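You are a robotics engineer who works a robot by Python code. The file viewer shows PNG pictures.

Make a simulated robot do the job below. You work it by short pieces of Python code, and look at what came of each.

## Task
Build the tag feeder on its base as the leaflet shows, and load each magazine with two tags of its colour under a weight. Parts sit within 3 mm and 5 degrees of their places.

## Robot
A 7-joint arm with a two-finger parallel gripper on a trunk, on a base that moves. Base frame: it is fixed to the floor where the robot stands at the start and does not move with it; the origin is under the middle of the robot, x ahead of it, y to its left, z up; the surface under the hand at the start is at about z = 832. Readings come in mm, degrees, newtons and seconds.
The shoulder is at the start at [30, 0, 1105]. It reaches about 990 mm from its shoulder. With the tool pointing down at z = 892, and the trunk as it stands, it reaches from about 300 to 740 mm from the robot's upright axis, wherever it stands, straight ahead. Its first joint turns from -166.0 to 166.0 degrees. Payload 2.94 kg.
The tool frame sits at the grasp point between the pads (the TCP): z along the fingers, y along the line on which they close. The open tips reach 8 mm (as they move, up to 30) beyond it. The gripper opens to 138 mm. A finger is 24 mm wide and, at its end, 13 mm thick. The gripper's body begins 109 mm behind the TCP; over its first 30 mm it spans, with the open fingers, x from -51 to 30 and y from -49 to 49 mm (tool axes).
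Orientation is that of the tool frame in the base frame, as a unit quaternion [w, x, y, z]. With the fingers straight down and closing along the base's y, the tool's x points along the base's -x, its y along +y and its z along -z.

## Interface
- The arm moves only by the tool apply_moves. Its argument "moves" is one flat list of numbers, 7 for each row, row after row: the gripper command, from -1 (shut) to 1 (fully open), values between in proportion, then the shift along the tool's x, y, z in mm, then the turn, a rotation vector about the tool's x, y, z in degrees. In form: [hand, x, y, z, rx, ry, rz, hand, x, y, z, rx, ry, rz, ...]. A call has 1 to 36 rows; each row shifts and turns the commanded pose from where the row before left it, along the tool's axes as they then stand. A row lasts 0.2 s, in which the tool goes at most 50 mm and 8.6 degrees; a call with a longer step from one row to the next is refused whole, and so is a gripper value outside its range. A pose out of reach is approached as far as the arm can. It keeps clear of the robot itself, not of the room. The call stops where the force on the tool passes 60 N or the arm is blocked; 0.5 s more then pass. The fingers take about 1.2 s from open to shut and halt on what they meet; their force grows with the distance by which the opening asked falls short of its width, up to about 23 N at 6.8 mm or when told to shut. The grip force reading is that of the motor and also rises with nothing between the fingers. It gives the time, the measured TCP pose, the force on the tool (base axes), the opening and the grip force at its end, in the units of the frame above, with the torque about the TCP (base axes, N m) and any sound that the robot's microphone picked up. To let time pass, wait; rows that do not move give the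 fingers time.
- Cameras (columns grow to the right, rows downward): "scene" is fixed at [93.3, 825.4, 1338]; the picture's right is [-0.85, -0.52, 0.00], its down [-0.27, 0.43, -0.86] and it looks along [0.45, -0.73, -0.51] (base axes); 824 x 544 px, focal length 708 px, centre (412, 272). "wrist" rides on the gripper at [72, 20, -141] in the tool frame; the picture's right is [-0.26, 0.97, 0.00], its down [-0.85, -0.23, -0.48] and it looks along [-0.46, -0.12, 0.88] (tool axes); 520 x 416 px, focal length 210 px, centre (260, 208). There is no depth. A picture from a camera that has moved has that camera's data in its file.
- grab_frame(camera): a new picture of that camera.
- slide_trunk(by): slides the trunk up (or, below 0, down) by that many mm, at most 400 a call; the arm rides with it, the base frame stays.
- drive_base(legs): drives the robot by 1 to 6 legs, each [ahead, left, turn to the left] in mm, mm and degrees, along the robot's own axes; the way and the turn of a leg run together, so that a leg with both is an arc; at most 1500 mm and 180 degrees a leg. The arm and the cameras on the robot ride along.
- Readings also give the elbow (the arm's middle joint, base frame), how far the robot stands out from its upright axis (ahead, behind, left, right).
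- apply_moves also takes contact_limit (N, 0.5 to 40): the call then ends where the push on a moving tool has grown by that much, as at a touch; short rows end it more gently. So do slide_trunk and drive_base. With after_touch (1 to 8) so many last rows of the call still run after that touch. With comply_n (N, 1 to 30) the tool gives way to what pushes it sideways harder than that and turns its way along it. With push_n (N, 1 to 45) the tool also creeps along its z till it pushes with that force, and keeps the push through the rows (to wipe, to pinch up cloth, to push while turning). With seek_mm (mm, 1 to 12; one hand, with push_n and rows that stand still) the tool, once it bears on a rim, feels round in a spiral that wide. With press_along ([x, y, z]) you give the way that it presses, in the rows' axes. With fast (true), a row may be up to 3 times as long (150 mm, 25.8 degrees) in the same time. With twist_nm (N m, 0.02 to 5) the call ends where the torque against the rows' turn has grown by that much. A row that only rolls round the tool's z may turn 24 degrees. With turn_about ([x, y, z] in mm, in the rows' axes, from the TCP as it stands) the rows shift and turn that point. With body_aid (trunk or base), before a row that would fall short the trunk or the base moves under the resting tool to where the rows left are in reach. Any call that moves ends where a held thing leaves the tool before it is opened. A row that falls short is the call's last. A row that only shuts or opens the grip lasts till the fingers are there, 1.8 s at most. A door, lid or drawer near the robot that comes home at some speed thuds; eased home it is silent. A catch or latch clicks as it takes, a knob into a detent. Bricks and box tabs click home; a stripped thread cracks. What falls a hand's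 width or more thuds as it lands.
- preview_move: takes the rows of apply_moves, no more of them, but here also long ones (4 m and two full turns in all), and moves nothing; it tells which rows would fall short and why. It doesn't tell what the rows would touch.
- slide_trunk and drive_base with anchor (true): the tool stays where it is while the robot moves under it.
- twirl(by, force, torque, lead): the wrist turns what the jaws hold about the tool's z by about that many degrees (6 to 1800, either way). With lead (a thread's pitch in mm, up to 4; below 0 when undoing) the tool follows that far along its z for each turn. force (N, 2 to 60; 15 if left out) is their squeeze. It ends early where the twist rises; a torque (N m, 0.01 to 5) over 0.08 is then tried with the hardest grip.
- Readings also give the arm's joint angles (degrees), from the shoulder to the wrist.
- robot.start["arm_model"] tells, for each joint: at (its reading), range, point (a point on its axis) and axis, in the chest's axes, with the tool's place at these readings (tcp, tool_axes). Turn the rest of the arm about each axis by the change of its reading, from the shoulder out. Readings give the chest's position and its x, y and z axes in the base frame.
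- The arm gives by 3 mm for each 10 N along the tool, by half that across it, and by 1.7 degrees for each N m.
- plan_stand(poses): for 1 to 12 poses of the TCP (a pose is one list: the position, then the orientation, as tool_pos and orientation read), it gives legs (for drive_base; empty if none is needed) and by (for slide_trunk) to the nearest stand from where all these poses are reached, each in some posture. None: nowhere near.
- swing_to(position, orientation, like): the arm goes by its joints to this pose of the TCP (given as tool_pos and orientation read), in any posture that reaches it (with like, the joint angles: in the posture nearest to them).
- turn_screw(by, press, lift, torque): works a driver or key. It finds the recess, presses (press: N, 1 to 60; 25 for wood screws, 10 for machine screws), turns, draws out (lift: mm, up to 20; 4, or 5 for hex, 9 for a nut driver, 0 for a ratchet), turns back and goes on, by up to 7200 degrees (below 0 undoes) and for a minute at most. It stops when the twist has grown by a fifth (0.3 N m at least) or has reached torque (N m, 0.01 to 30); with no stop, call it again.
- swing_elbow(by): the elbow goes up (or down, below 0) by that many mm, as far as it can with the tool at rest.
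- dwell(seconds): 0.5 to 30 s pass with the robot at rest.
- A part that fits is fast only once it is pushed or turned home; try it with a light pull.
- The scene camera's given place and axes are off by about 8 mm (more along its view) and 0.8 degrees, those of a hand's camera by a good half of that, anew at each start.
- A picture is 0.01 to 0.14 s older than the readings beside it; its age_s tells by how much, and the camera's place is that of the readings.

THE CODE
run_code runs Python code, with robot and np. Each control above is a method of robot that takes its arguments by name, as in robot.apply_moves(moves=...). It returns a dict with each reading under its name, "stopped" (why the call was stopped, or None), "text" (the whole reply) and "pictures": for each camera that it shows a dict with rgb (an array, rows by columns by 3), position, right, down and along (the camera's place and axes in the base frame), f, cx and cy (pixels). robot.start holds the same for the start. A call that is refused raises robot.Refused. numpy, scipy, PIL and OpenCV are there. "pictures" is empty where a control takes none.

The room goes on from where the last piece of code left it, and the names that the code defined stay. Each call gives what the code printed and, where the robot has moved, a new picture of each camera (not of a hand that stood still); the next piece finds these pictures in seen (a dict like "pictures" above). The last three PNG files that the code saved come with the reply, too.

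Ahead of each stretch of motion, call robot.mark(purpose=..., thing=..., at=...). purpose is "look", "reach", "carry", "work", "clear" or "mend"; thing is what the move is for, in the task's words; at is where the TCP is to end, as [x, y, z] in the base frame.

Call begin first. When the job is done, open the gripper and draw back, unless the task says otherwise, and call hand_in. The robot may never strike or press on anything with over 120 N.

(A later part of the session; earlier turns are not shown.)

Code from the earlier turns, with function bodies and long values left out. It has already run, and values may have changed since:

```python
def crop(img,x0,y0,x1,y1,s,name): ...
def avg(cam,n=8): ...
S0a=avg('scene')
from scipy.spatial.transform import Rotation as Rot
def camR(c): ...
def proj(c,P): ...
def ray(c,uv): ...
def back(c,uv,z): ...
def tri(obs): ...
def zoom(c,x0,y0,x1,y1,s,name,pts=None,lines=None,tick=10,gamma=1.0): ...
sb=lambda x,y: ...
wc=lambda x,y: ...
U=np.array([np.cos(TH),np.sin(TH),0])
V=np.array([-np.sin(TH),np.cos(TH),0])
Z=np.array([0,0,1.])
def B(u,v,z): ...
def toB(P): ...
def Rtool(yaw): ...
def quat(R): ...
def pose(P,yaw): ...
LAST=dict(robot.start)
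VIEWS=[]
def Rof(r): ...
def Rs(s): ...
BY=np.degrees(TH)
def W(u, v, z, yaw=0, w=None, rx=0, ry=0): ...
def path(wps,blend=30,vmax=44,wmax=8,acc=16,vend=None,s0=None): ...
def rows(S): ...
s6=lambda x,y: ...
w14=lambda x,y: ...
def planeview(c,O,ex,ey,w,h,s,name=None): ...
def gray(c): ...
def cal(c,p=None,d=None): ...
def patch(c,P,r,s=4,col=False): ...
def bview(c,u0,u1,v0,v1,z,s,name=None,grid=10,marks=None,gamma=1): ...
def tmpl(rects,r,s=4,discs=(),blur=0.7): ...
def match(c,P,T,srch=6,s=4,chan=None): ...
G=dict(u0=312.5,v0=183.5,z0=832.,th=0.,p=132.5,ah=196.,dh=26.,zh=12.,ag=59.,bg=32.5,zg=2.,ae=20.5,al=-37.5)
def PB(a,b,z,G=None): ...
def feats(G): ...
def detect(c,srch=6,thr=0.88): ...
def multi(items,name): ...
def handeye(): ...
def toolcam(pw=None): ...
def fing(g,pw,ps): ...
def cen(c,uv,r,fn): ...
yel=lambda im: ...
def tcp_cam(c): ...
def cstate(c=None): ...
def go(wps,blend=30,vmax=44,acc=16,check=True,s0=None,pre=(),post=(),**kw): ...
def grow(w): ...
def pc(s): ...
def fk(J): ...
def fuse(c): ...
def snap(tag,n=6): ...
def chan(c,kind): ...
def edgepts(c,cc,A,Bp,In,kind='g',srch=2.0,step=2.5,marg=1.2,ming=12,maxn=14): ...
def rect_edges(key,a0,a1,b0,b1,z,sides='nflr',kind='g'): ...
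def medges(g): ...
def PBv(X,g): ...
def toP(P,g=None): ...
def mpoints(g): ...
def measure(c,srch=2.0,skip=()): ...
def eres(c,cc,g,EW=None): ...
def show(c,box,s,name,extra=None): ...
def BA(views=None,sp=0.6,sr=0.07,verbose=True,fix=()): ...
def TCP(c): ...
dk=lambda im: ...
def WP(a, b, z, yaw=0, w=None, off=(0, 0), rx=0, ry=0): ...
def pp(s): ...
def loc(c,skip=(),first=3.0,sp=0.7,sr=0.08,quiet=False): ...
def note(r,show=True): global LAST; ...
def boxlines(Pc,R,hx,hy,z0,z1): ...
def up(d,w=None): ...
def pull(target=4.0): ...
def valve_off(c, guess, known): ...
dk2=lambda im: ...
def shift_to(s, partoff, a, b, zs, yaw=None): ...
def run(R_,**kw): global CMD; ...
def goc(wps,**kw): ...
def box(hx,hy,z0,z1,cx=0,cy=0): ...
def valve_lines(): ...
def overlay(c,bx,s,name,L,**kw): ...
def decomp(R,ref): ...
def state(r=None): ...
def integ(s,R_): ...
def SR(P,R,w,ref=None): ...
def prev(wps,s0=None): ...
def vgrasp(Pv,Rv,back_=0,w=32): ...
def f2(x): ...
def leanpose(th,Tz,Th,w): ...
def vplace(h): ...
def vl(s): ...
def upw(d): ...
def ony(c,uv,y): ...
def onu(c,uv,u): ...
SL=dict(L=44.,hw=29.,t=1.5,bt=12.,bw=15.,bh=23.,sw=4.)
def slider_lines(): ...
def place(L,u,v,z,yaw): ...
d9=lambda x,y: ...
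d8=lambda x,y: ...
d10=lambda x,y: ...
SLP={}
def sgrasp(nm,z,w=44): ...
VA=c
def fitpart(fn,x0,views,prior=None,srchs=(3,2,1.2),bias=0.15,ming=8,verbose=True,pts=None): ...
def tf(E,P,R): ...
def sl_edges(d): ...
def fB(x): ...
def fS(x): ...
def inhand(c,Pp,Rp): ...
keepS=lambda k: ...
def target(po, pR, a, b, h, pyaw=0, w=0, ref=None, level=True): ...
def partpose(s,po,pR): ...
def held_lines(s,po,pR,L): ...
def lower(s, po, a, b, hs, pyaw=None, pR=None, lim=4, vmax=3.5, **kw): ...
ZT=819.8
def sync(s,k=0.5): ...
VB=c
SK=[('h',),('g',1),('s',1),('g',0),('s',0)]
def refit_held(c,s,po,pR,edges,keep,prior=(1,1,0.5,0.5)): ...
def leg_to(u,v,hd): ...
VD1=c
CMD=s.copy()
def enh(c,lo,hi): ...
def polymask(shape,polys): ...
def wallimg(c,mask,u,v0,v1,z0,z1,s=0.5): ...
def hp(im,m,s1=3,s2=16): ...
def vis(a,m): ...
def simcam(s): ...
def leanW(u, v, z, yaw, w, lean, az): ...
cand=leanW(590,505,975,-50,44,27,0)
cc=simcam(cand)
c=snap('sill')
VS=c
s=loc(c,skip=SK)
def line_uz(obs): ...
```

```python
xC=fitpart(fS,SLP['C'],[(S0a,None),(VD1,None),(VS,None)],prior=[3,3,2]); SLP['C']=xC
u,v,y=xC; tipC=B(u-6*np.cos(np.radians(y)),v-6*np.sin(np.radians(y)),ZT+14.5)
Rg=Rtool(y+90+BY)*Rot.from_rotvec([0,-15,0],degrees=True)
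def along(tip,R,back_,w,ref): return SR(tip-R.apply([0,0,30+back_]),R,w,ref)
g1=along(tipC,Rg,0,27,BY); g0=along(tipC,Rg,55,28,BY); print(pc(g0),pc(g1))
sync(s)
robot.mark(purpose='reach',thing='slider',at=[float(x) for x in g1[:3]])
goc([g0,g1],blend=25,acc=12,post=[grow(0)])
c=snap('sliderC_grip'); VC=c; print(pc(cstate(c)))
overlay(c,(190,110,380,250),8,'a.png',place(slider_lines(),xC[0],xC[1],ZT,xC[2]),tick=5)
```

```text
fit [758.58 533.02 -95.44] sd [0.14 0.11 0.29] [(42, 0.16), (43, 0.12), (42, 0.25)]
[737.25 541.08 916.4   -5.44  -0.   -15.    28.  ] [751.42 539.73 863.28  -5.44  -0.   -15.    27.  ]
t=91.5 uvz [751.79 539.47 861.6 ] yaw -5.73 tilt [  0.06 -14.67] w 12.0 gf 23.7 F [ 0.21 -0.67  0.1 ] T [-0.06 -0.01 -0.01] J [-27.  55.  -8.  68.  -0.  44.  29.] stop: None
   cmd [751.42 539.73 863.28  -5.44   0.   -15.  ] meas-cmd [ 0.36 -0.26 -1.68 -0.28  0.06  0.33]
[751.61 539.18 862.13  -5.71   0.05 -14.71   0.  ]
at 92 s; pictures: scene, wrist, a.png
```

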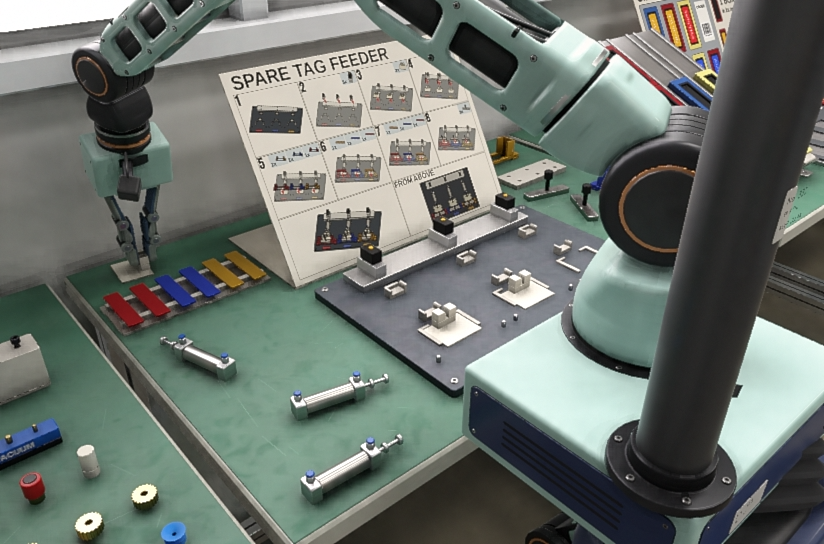

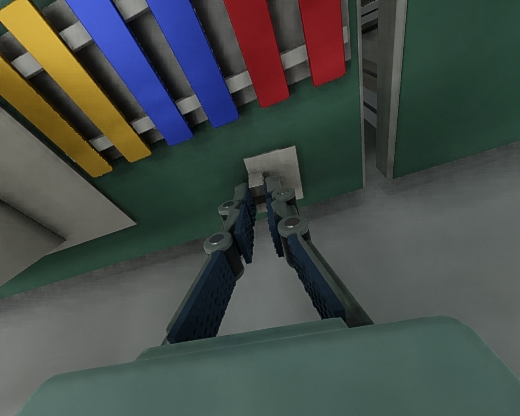

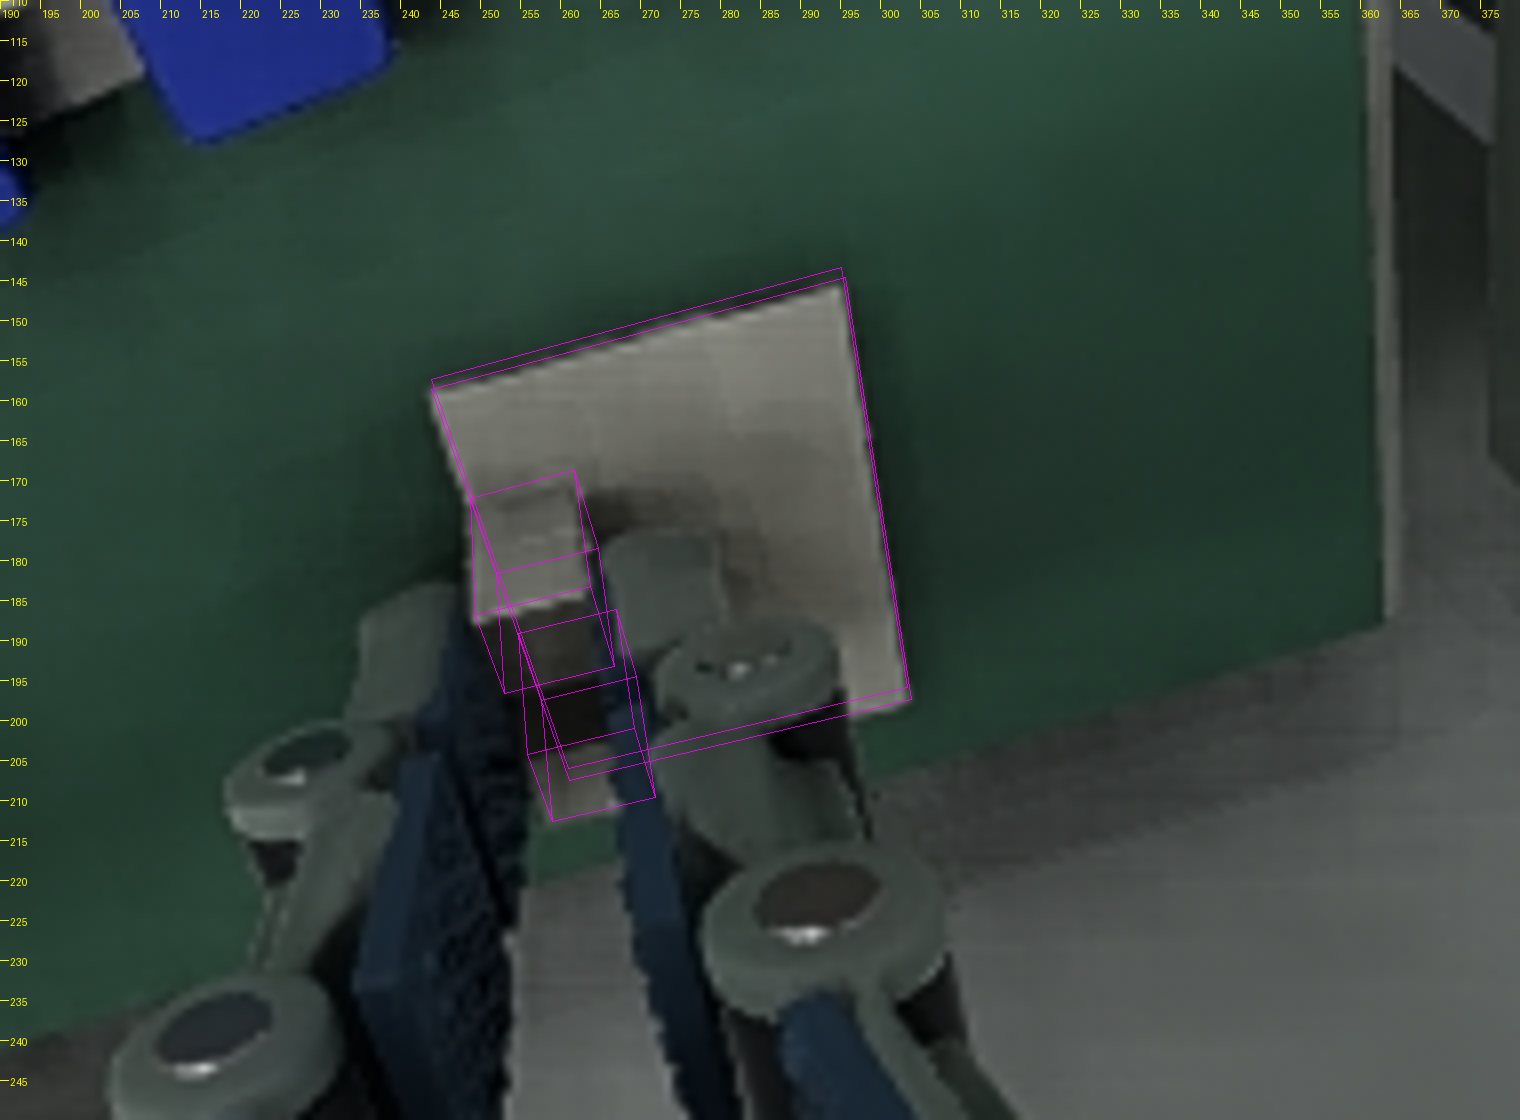

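```python
def fS4(x): return tf(sl_edges(SL),B(x[0],x[1],x[3]),Rot.from_euler('z',x[2]+BY,degrees=True))
keepC=lambda k:k[0]=='p' or k==('q',-1,'f') or k==('q',1,'f')
x=fitpart(fS4,[*xC,ZT],[(VC,keepC)],prior=[3,3,2,0.7],ming=5)
so,sR=inhand(VC,B(x[0],x[1],x[3]),Rot.from_euler('z',x[2]+BY,degrees=True)); print(so,sR.as_matrix())
overlay(VC,(220,130,330,230),10,'b.png',place(slider_lines(),x[0],x[1],x[3],x[2]),tick=5,gamma=0.7)
tg=lambda h:target(so,sR,56.0,-G['p'],h,ref=90+BY,level=False)
t0=tg(0); print(pp(t0))
w1=CMD.copy(); w1[:3]+=Rs(CMD).apply([0,0,-58])-U*12
wps=[w1,W(600,510,935,5,0,ry=-15),W(425,360,925,45,0,ry=-15),tg(42),tg(6.5)]
print(prev(wps))
robot.mark(purpose='carry',thing='slider',at=[float(x) for x in t0[:3]])
goc(wps,blend=[22,60,70,16],vmax=38,acc=8)
SK=[('h',),('g',),('s',)]
c=snap('sliderC_hover'); s=loc(c,skip=SK); print('slider',partpose(s,so,sR))
show(c,(150,60,370,240),7,'a.png',extra=held_lines(s,so,sR,slider_lines()))
```

```text
fit [759.24 532.41 -95.47 819.62] sd [0.27 0.08 0.21 0.39] [(35, 0.11)]
[ 2.8  -5.93 43.22] [[-0.   -0.97 -0.25]
 [-1.    0.   -0.  ]
 [ 0.    0.25 -0.97]]
[  50.   -140.28  874.37   89.77    0.05  -14.71    0.  ]
every row is in reach
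t=97.2 uvz [361.16  43.99 879.1 ] yaw 89.91 tilt [  0.04 -14.8 ] w 12.0 gf 23.1 F [-0.07 -0.13 -0.2 ] T [ 0.02  0.01 -0.02] J [  49.   27.   -5.  119.   15.   47. -154.] stop: None
   cmd [360.78  44.28 880.87  89.94   0.05 -14.71] meas-cmd [ 0.38 -0.29 -1.77 -0.03 -0.02 -0.09]
loc sliderC_hover n 138 0 med 0.10 d [ 0.26 -0.67  0.64 -0.03  0.04  0.03] sd [0.24 0.15 0.18] plate pose [  50.96 -141.11  879.92   89.82    0.04  -14.73    0.  ]
slider [  56.94 -132.85    5.54    0.05    0.01    0.01]
at 97 s; pictures: scene, wrist, b.png, a.png
```

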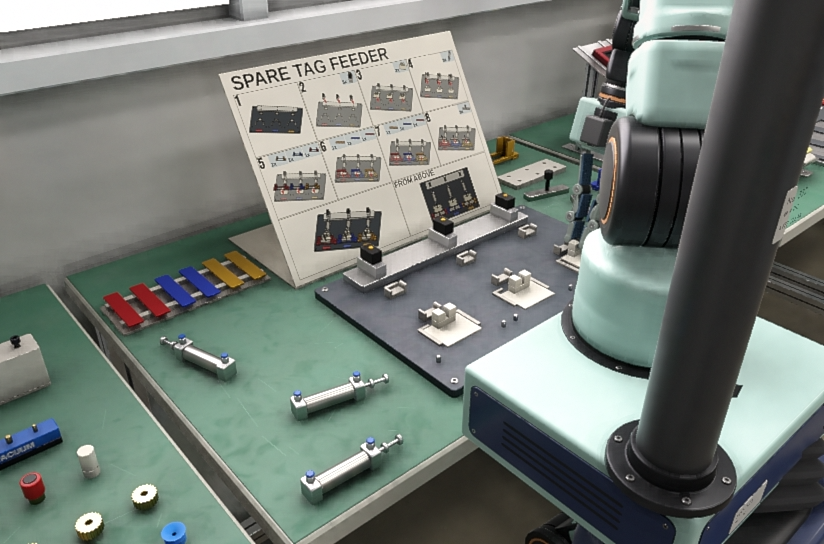

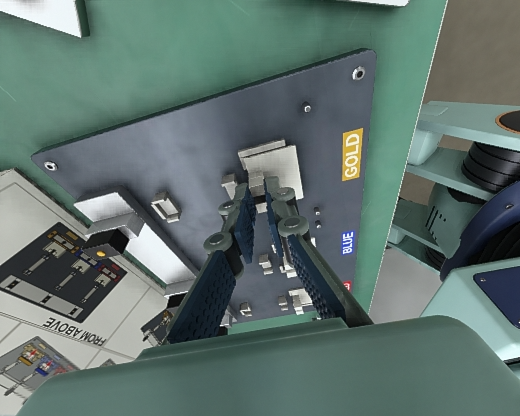

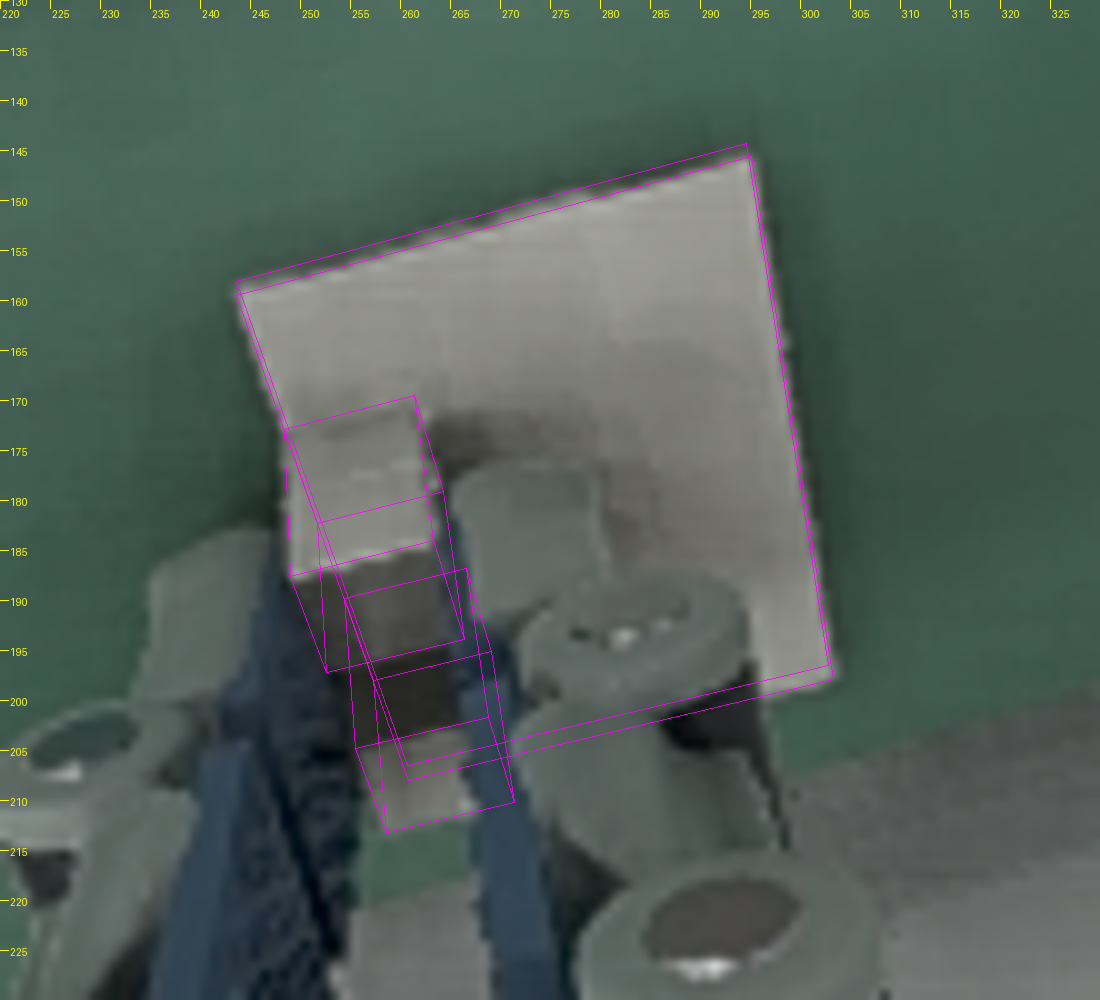

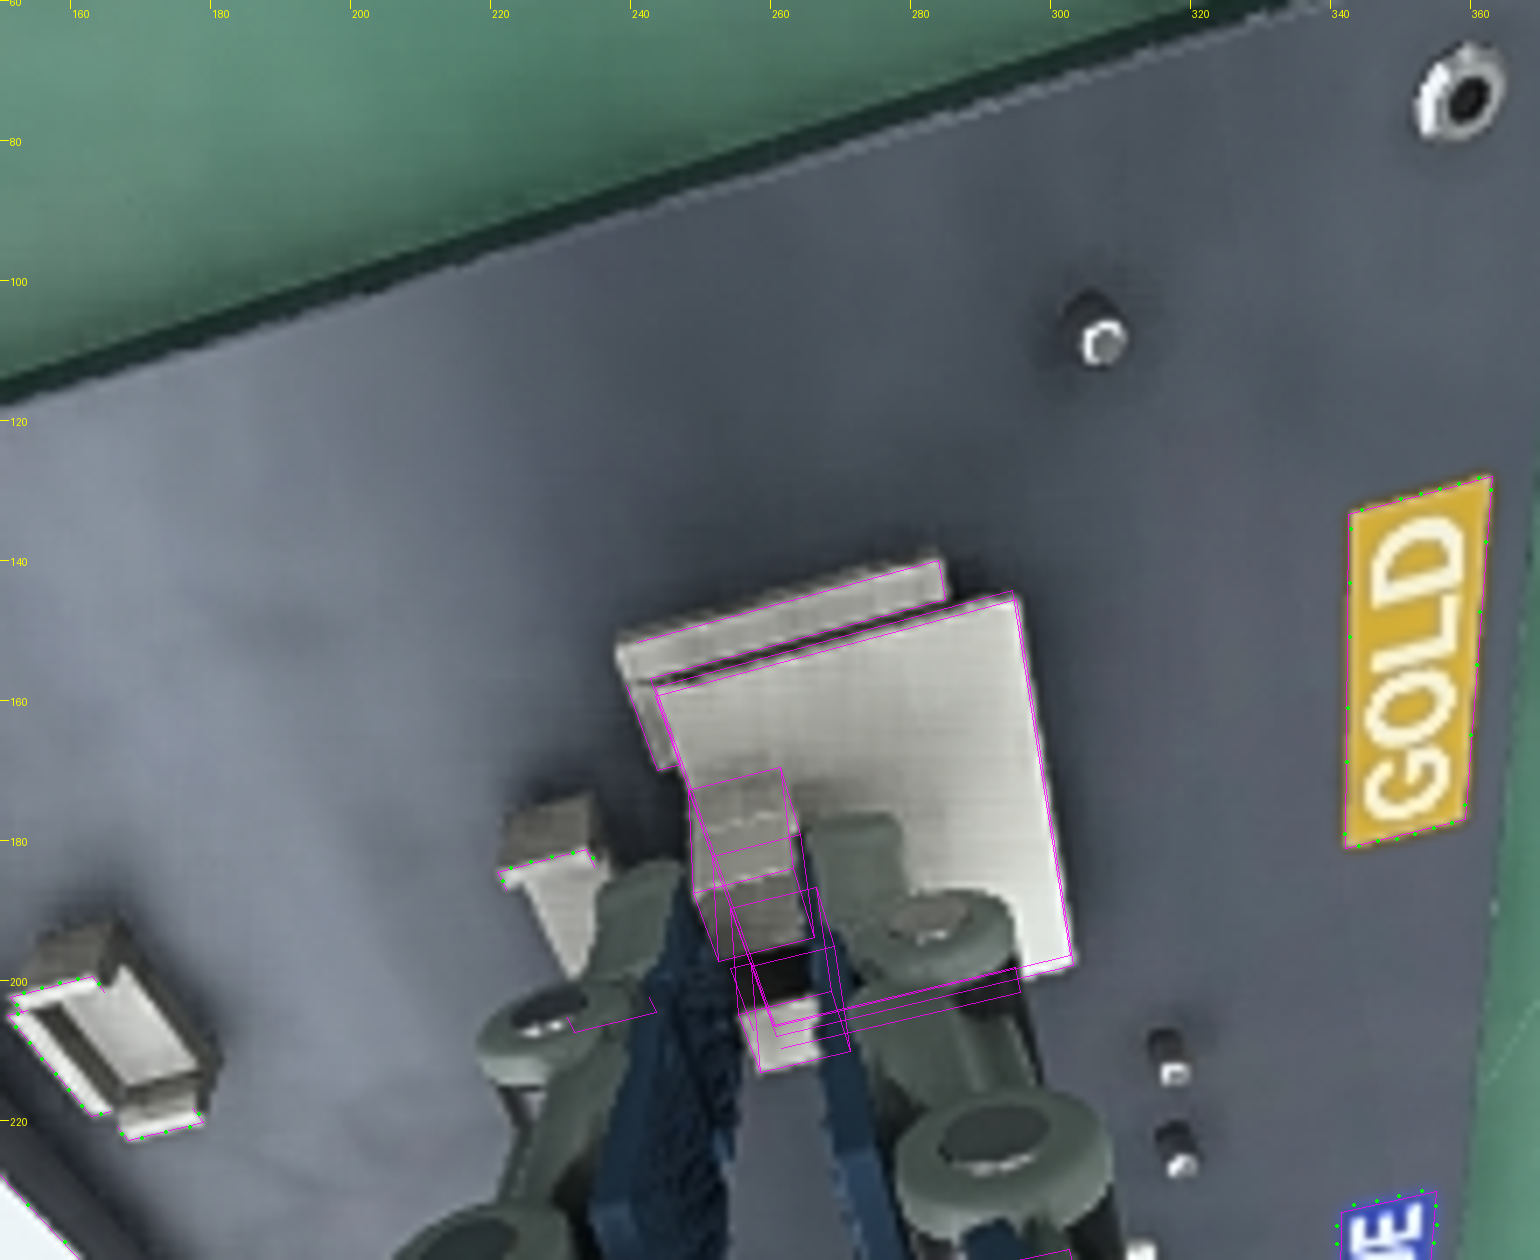

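```python
r=lower(s,so,55.9,-G['p']+0.05,[5.3,-2.5],vmax=2.5)
c=snap('sliderC_set'); s=loc(c,skip=SK); print('slider',partpose(s,so,sR))
show(c,(200,120,330,230),11,'a.png',extra=held_lines(s,so,sR,slider_lines()))
```

```text
shift [-1.05  0.86] turn 0.00
t=98.8 uvz [360.5   46.09 874.9 ] yaw 89.91 tilt [  0.04 -14.8 ] w 12.0 gf 23.1 F [-0.22  0.04  0.3 ] T [ 0.02  0.01 -0.01] J [  49.   27.   -4.  119.   15.   46. -154.] stop: stopped in row 5: the force on the tool changed by as much as was asked; the commanded pose now lies on the row's line, as far along as the tool got
   cmd [359.73  45.14 875.2   89.94   0.05 -14.71] meas-cmd [ 0.77  0.94 -0.3  -0.03 -0.02 -0.09]
loc sliderC_set n 136 0 med 0.12 d [-0.34 -0.81 -0.16  0.02  0.02  0.06] sd [0.23 0.15 0.16] plate pose [  49.84 -140.39  874.94   89.8     0.04  -14.74    0.  ]
slider [  55.83 -132.12    0.56    0.03    0.01    0.02]
at 99 s; pictures: scene, wrist, a.png
```

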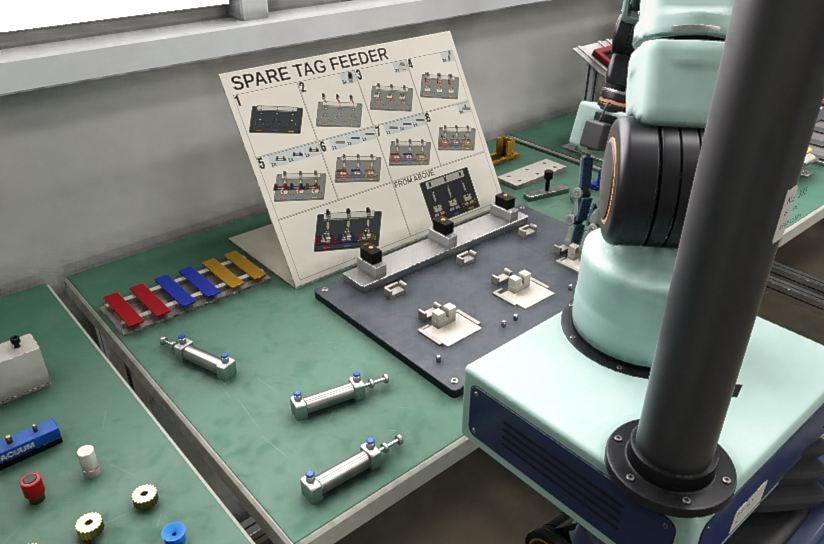

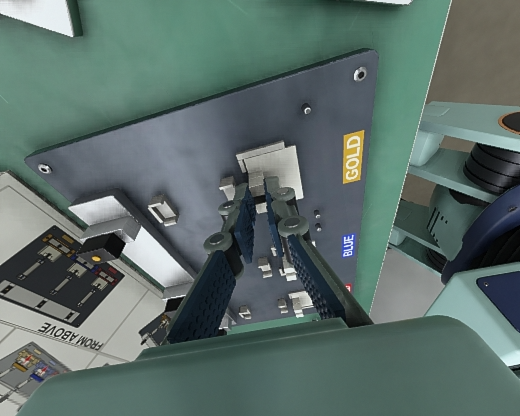

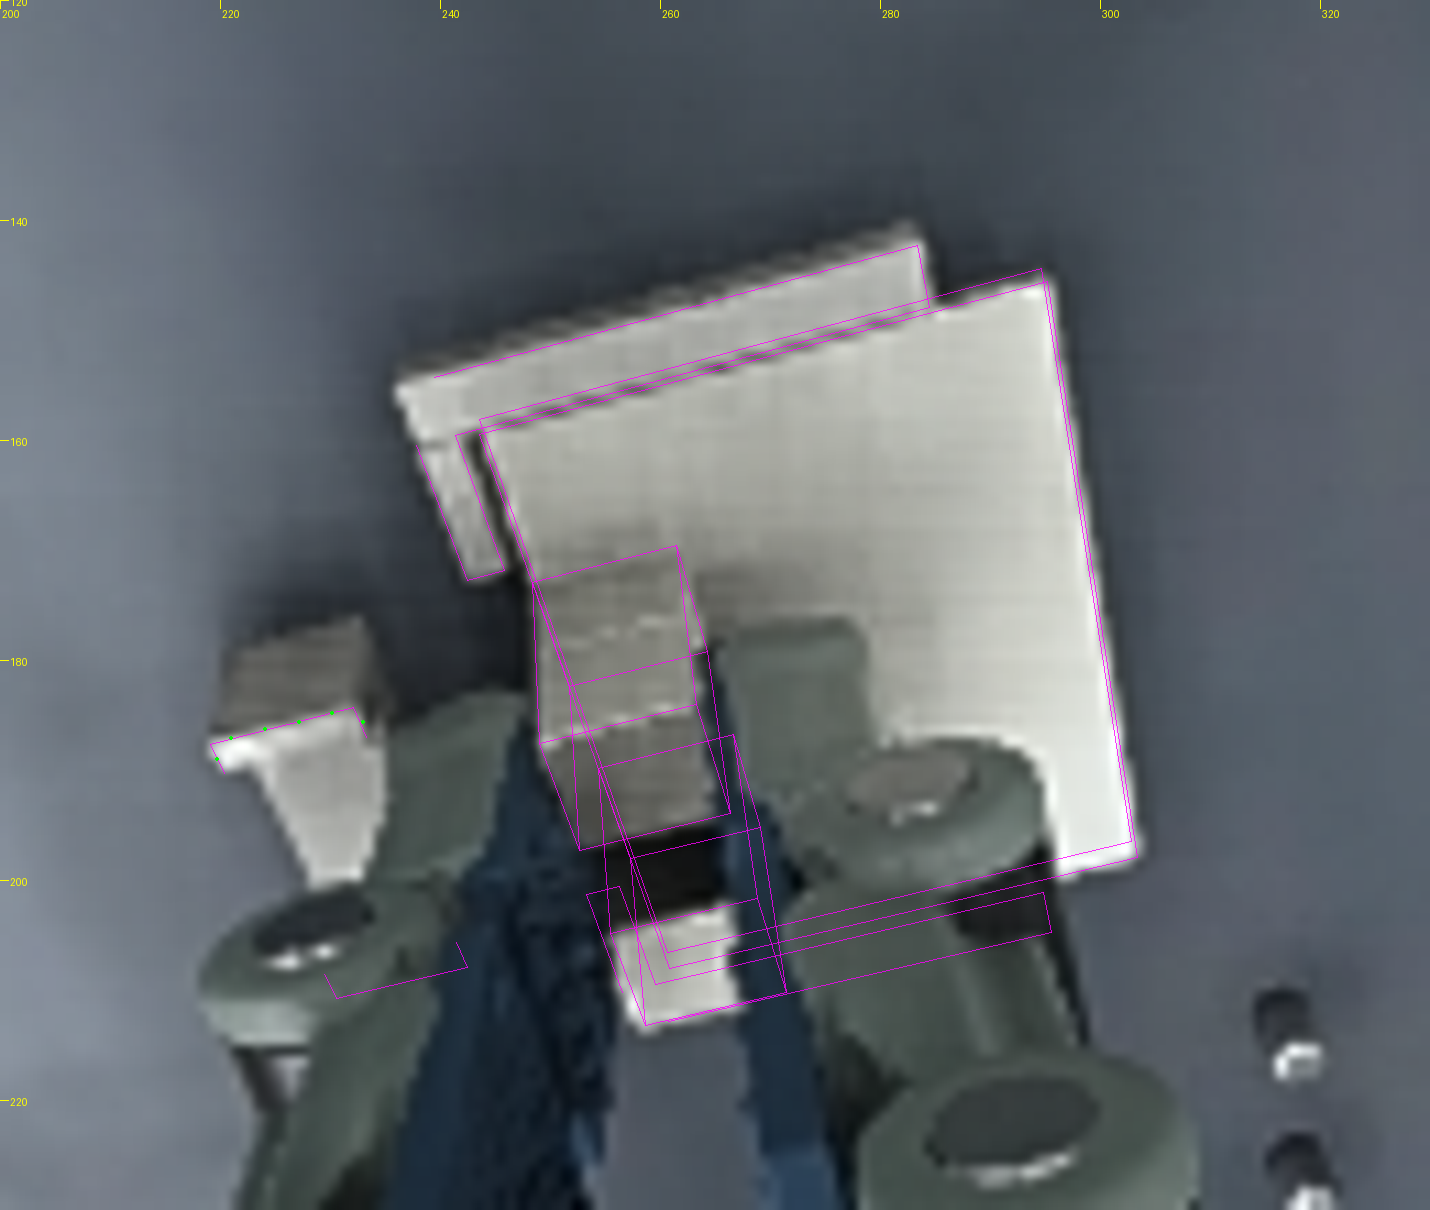

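```python
s_last=s.copy()
blu=lambda im:np.clip(im[...,2]-(im[...,0]+im[...,1])/2-15,0,None)
def Vw(t): return [v for v in VIEWS if v['tag']==t][-1]
def findblue(c,P,rad=7):
    cc=cal(c); uv=proj(cc,P); h,w=c['rgb'].shape[:2]
    if (P-cc['position'])@cc['along']<30 or not(10<uv[0]<w-10 and 10<uv[1]<h-10): return None
    r=int(max(4,rad*cc['f']/((P-cc['position'])@cc['along'])+2))
    if not(r<uv[0]<w-r-1 and r<uv[1]<h-r-1): return None
    im=c['rgb'][int(uv[1]-r):int(uv[1]+r+1),int(uv[0]-r):int(uv[0]+r+1)].astype(float)
    if blu(im).max()<45: return None
    q=cen(c,uv,r,blu); return cen(c,q,r,blu) if (r<q[0]<w-r-1 and r<q[1]<h-r-1) else None
guess={'C1':[(249,590),(247,520)],'C2':[(350,536.4),(335.7,470.3)],'C3':[(465,568),(530,588)]}
CY={}
for k,gs in guess.items():
    out=[]
    for g_ in gs:
        P=B(*g_,849.)
        for it in range(2):
            ob=[(c,findblue(c,P)) for c in [S0a,VIEWS[0],VA,VB,VD1,VS,Vw('sliderA_hover'),Vw('valve3_hover2')]]; ob=[(c,uv) for c,uv in ob if uv is not None]
            P,e=tri([(cal(c),uv) for c,uv in ob])
        print(k,toB(P),[(c.get('tag'),round(float(np.linalg.norm(x)),1)) for (c,_),x in zip(ob,e)]); out.append(toB(P))
    d=out[0]-out[1]; CY[k]=np.array([*(out[0]+out[1])[:2]/2,np.degrees(np.arctan2(d[1],d[0]))]); print(CY[k],np.linalg.norm(d[:2]))
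zoom(VB,0,140,110,280,10,'a.png',gamma=0.8)
```

```text
C1 [247.18 588.72 849.72] [(None, 0.3), ('start', 0.3), ('valve3_hover2', 0.2)]
C1 [245.22 520.7  849.7 ] [(None, 0.2), ('start', 0.2), ('valve3_hover2', 0.2)]
[246.2  554.71  88.36] 68.0485787795832
C2 [349.66 536.38 849.82] [(None, 0.4), ('start', 0.2), ('sliderA_grip', 0.6), ('valve3_hover2', 0.0)]
C2 [335.44 470.05 849.67] [(None, 0.2), ('start', 0.1), ('sliderA_grip', 0.4), ('sliderB_grip', 0.1), ('sliderA_hover', 0.5), ('valve3_hover2', 0.2)]
[342.55 503.21  77.91] 67.8378871977926
C3 [457.64 563.78 849.76] [(None, 0.4), ('sliderA_grip', 0.2), ('sliderB_grip', 0.3), ('after_drive', 0.7)]
C3 [522.41 584.41 850.09] [(None, 0.5), ('sliderA_grip', 0.4), ('after_drive', 0.4), ('sill', 0.7)]
[ 490.03  574.09 -162.33] 67.9736346171745
at 99 s; pictures: a.png
```

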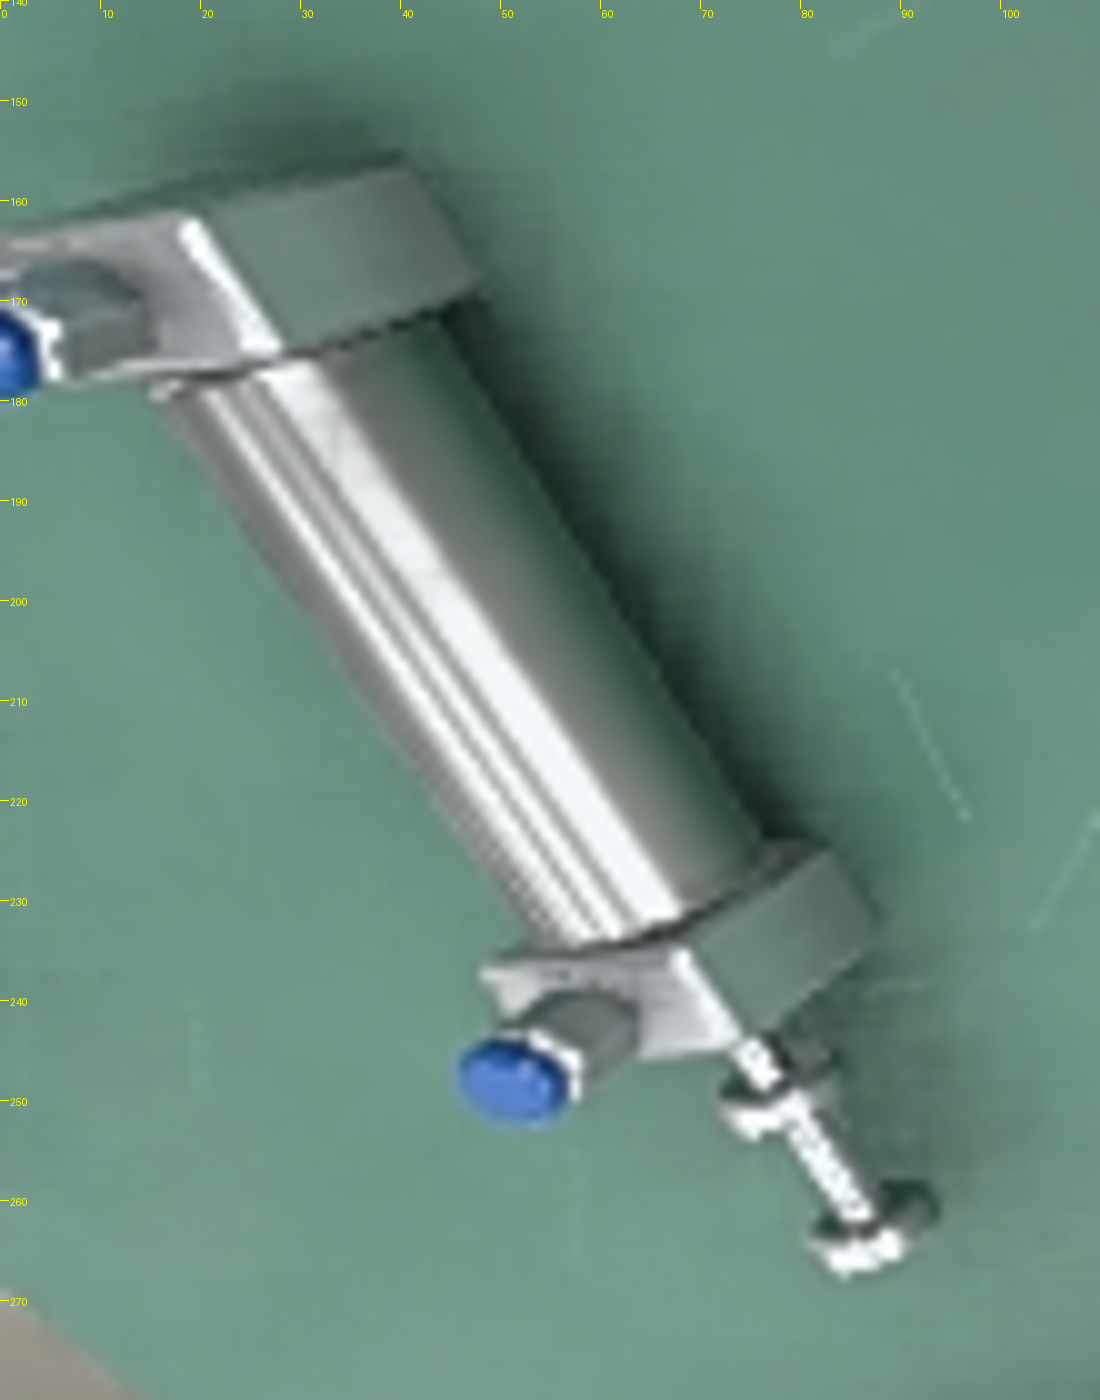

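```python
sync(s_last)
def cgrasp(k,z,w=34,add=0): return W(CY[k][0],CY[k][1],z,CY[k][2]+add,w)
w1=CMD.copy(); w1[:3]+=Z*14; w1[6]=15.5; w2=CMD.copy(); w2[:3]+=Z*55+V*5; w2[6]=20
wps=[w1,w2,W(420,400,925,160,30),cgrasp('C3',910,add=360),cgrasp('C3',854.5,add=360)]
print(prev(wps))
robot.mark(purpose='clear',thing='slider',at=[float(x) for x in w2[:3]])
run([grow(15.5)])
robot.mark(purpose='reach',thing='cylinder',at=[float(x) for x in wps[-1][:3]])
goc(wps,blend=[5,22,70,24],acc=12,post=[grow(0)])
c=snap('cyl3_grip'); s=loc(c,skip=SK); print(pc(s)); zoom(c,190,80,340,280,7,'a.png',tick=10)
```

```text
every row is in reach
t=99.5 uvz [360.15  45.88 874.8 ] yaw 89.91 tilt [  0.04 -14.8 ] w 15.4 gf 0.1 F [ 0.35 -0.1  -0.3 ] T [-0.02 -0.02  0.01] J [  49.   27.   -4.  119.   15.   46. -154.] stop: None
    mean force [-0.13, -0.02, 0.4]
   cmd [360.18  44.66 875.07  89.94   0.05 -14.71] meas-cmd [-0.02  1.22 -0.27 -0.03 -0.02 -0.09]
t=104.6 uvz [488.94 575.96 853.7 ] yaw 197.53 tilt [ 0.   -0.11] w 18.2 gf 23.2 F [0.36 0.53 0.4 ] T [0.   0.   0.02] J [ -12.   38.   29.  109.  -26.   40. -141.] stop: None
   cmd [490.03 574.09 854.5  197.67  -0.    -0.  ] meas-cmd [-1.08  1.86 -0.8  -0.14  0.   -0.11]
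loc cyl3_grip n 9 0 med 0.04 d [ 0.29 -0.25 -0.11 -0.01 -0.01  0.03] sd [0.63 0.56 0.49] plate pose [180.52 390.82 854.32 197.45   0.08  -0.09   0.  ]
[489.72 575.77 854.32 197.62   0.08  -0.09   0.  ]
at 105 s; pictures: scene, wrist, a.png
```

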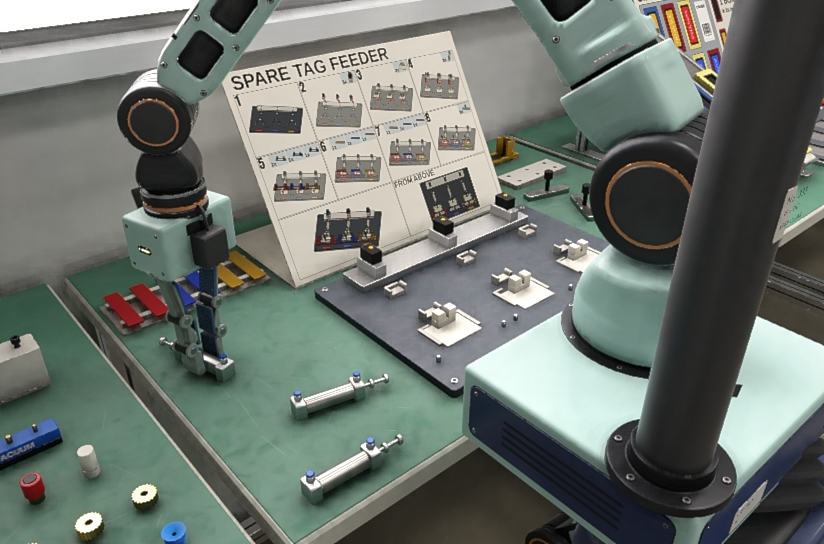

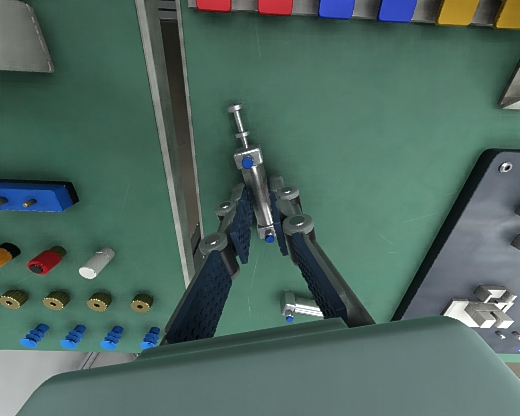

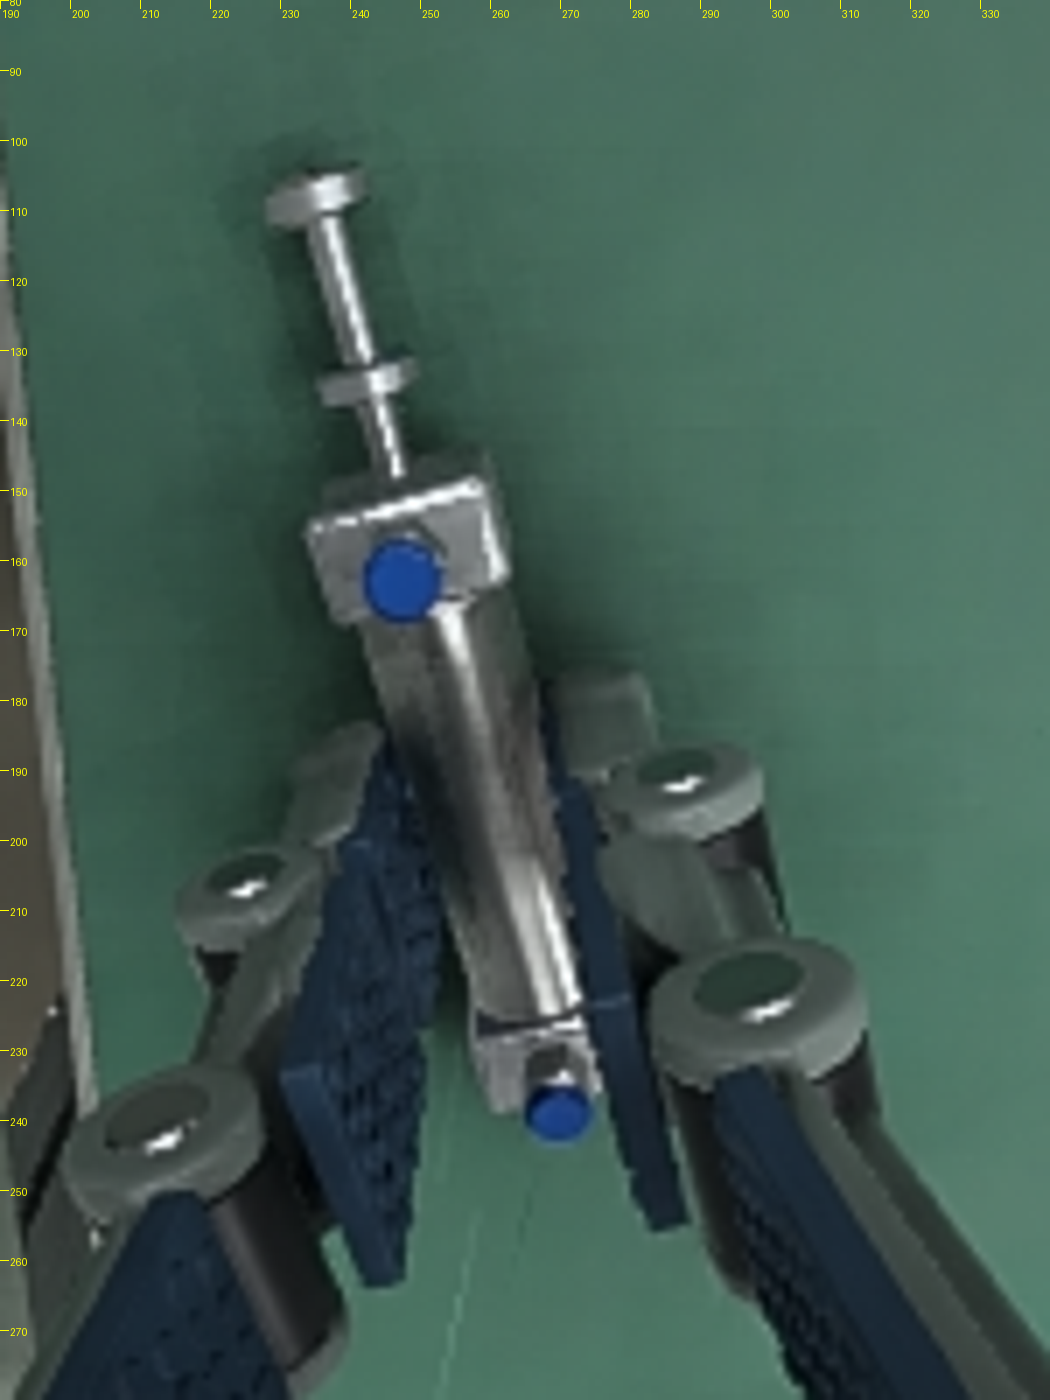

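```python
from PIL import Image
Image.fromarray(c['rgb']).resize((1040,832),Image.LANCZOS).save('w.png')
sc=avg('scene')
Image.fromarray(sc['rgb']).resize((1236,816),Image.LANCZOS).save('sc.png')
```

```text
at 105 s; pictures: w.png, sc.png
```

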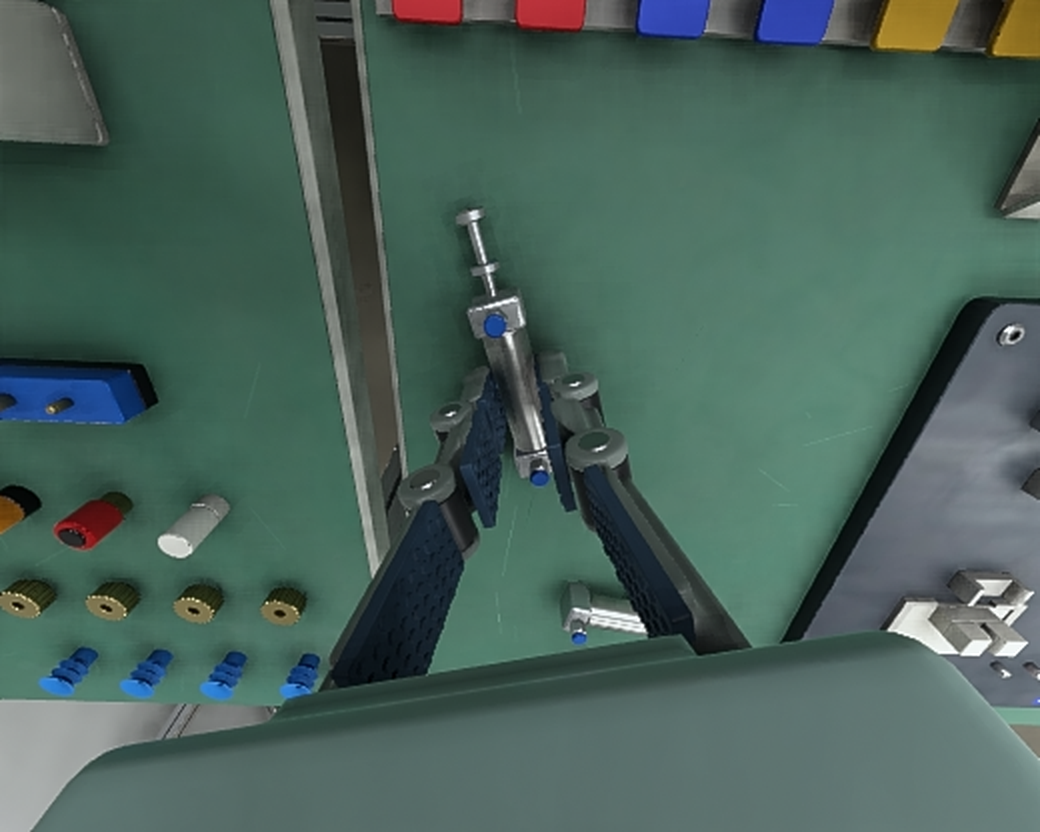

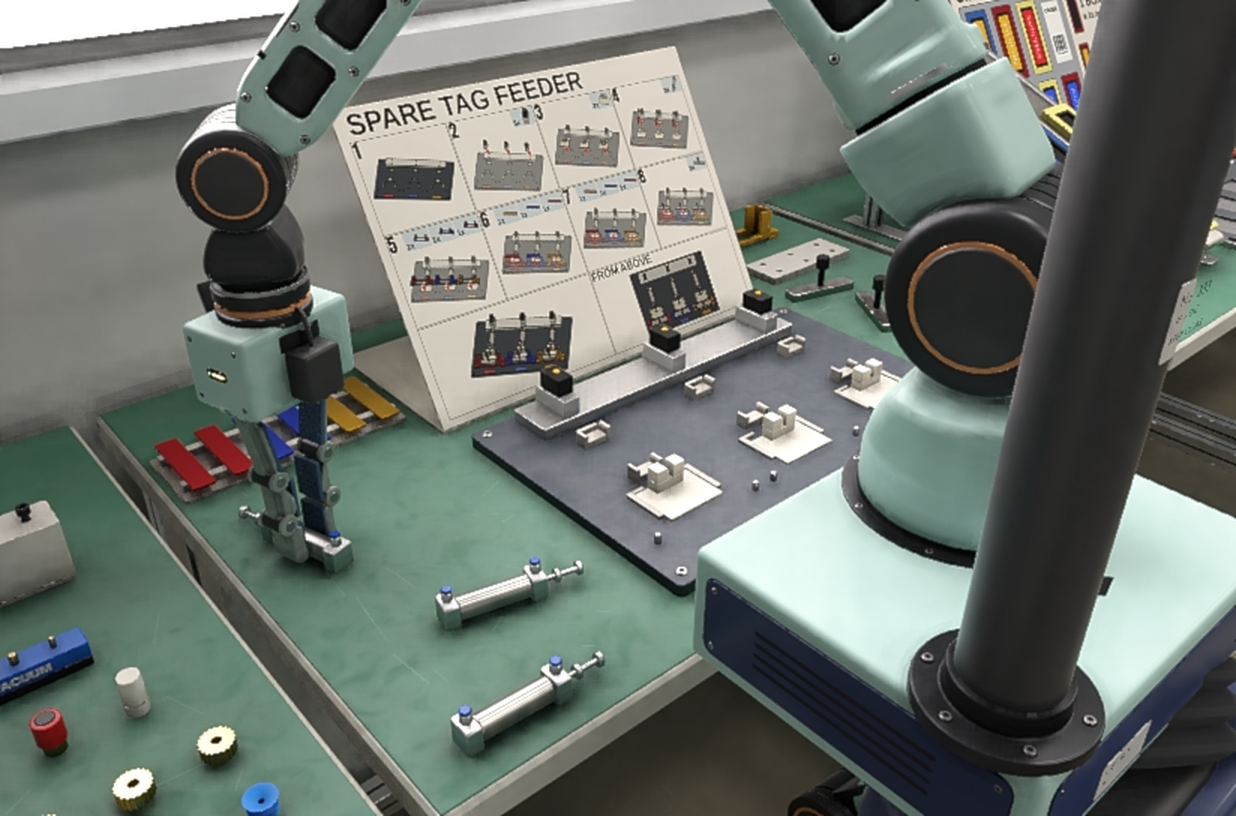

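```python
cc=cal(c)
f1=cen(c,(247.5,162.8),8,blu); f2=cen(c,(269.7,238.8),7,blu); print(f1,f2)
P1=back(cc,f1,849.8); P2=back(cc,f2,849.8); print(toB(P1),toB(P2),np.linalg.norm(P1-P2))
Pt,Rt=TCP(c)
print('in tool',Rt.inv().apply(P1-Pt),Rt.inv().apply(P2-Pt))
zoom(c,215,90,305,260,6,'z.png')
print(G)
```

```text
[247.43 163.05] [270.08 239.56]
[522.26 586.06 849.8 ] [457.04 565.59 849.8 ] 68.35997595730129
in tool [34.14  0.05  4.46] [-34.22  -0.18   4.57]
{'u0': np.float64(310.36228361474406), 'v0': np.float64(184.40946364594058), 'z0': np.float64(831.870444706993), 'th': np.float64(0.171210125417942), 'p': np.float64(132.0305302242836), 'ah': np.float64(195.7497727099275), 'dh': np.float64(26.069371785772976), 'zh': np.float64(11.169597862520337), 'zg': np.float64(3.3969701883058496), 'ae': np.float64(20.99944257423051), 'al': np.float64(-35.47038106576919), 'hw': np.float64(11.908957413784753), 'tz0': np.float64(24.111037391931905), 'tz1': np.float64(7.251935299358858), 'am0': np.float64(173.0945494596673), 'am1': np.float64(218.3847831309937), 'bm': np.float64(164.66067244630142), 'ac0': np.float64(76.73363835649823), 'ac1': np.float64(144.71405557362067), 'lc': np.float64(5.916087406116098), 'bc': np.float64(14.344718039343423), 'zc': np.float64(12.536918151158424), 'ar': np.float64(154.54271354082042), 'br': np.float64(10.164604248156797), 'zr': np.float64(10.379831618674386), 'bgo': np.float64(34.71466789622764), 'bgi': np.float64(29.727801301522472), 'ag1': np.float64(60.59439612210535), 'ag0': np.float64(57.49082938039446), 'bgs': np.float64(17.209256896221028), 'hl': np.float64(8.27895908758474), 'wl': np.float64(24.9629015034165), 'sa0': np.float64(-37.128642954597915), 'sa1': np.float64(213.53900279669784), 'sb': np.float64(197.79945335515626), 'zs': np.float64(1.3923582671406058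), 'bias': np.float64(0.1944724157421765), 'biasm': np.float64(0.3382405234993159)}
at 105 s; pictures: z.png
```

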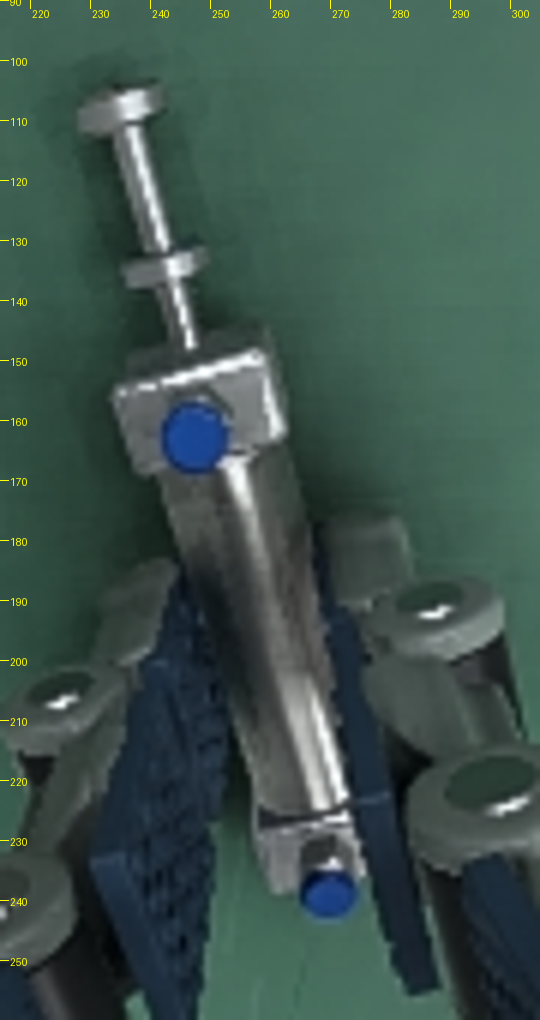

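```python
print(LAST['joint angles'], LAST['robot x, y, heading'])
def cylhand(c,uv1,uv2,ztop=849.8):
    cc=cal(c); f1=cen(c,uv1,8,blu); f1=cen(c,f1,8,blu); f2=cen(c,uv2,7,blu); f2=cen(c,f2,7,blu)
    P1=back(cc,f1,ztop); P2=back(cc,f2,ztop); Pt,Rt=TCP(c); m=(P1+P2)/2; m[2]=ZT; d=P2-P1
    po,pR=inhand(c,m,Rot.from_euler('z',np.arctan2(d[1],d[0])))
    print('fittings px',f1,f2,'len %.2f'%np.linalg.norm(d),'tool',Rt.inv().apply(P1-Pt),Rt.inv().apply(P2-Pt),'po',po); return po,pR
po,pR=cylhand(c,(247.5,162.8),(269.7,238.8))
p=G['p']
T=target(po,pR,110.4,-p,22,0,0,ref=BY); print(pc(T),partpose(T,po,pR))
a0=CMD.copy(); a0[2]=900
m1=W(455,470,945,160,0); m2=W(421,130,935,15,0); T1=T.copy(); T1[2]+=25
print(prev([a0,m1,m2,T1,T]))
```

```text
[-11.9, 37.5, 28.6, 108.7, -26.5, 40.5, -141.1] [161.9, 272.8, -16.9]
fittings px [247.43 163.05] [270.08 239.56] len 68.36 tool [34.14  0.05  4.46] [-34.22  -0.18   4.57] po [ 0.01 -0.02 34.52]
[421.16  52.73 888.39   0.36   0.     0.     0.  ] [ 110.4  -132.03   22.      0.      0.09    0.08]
every row is in reach
at 105 s; pictures: scene, wrist
```

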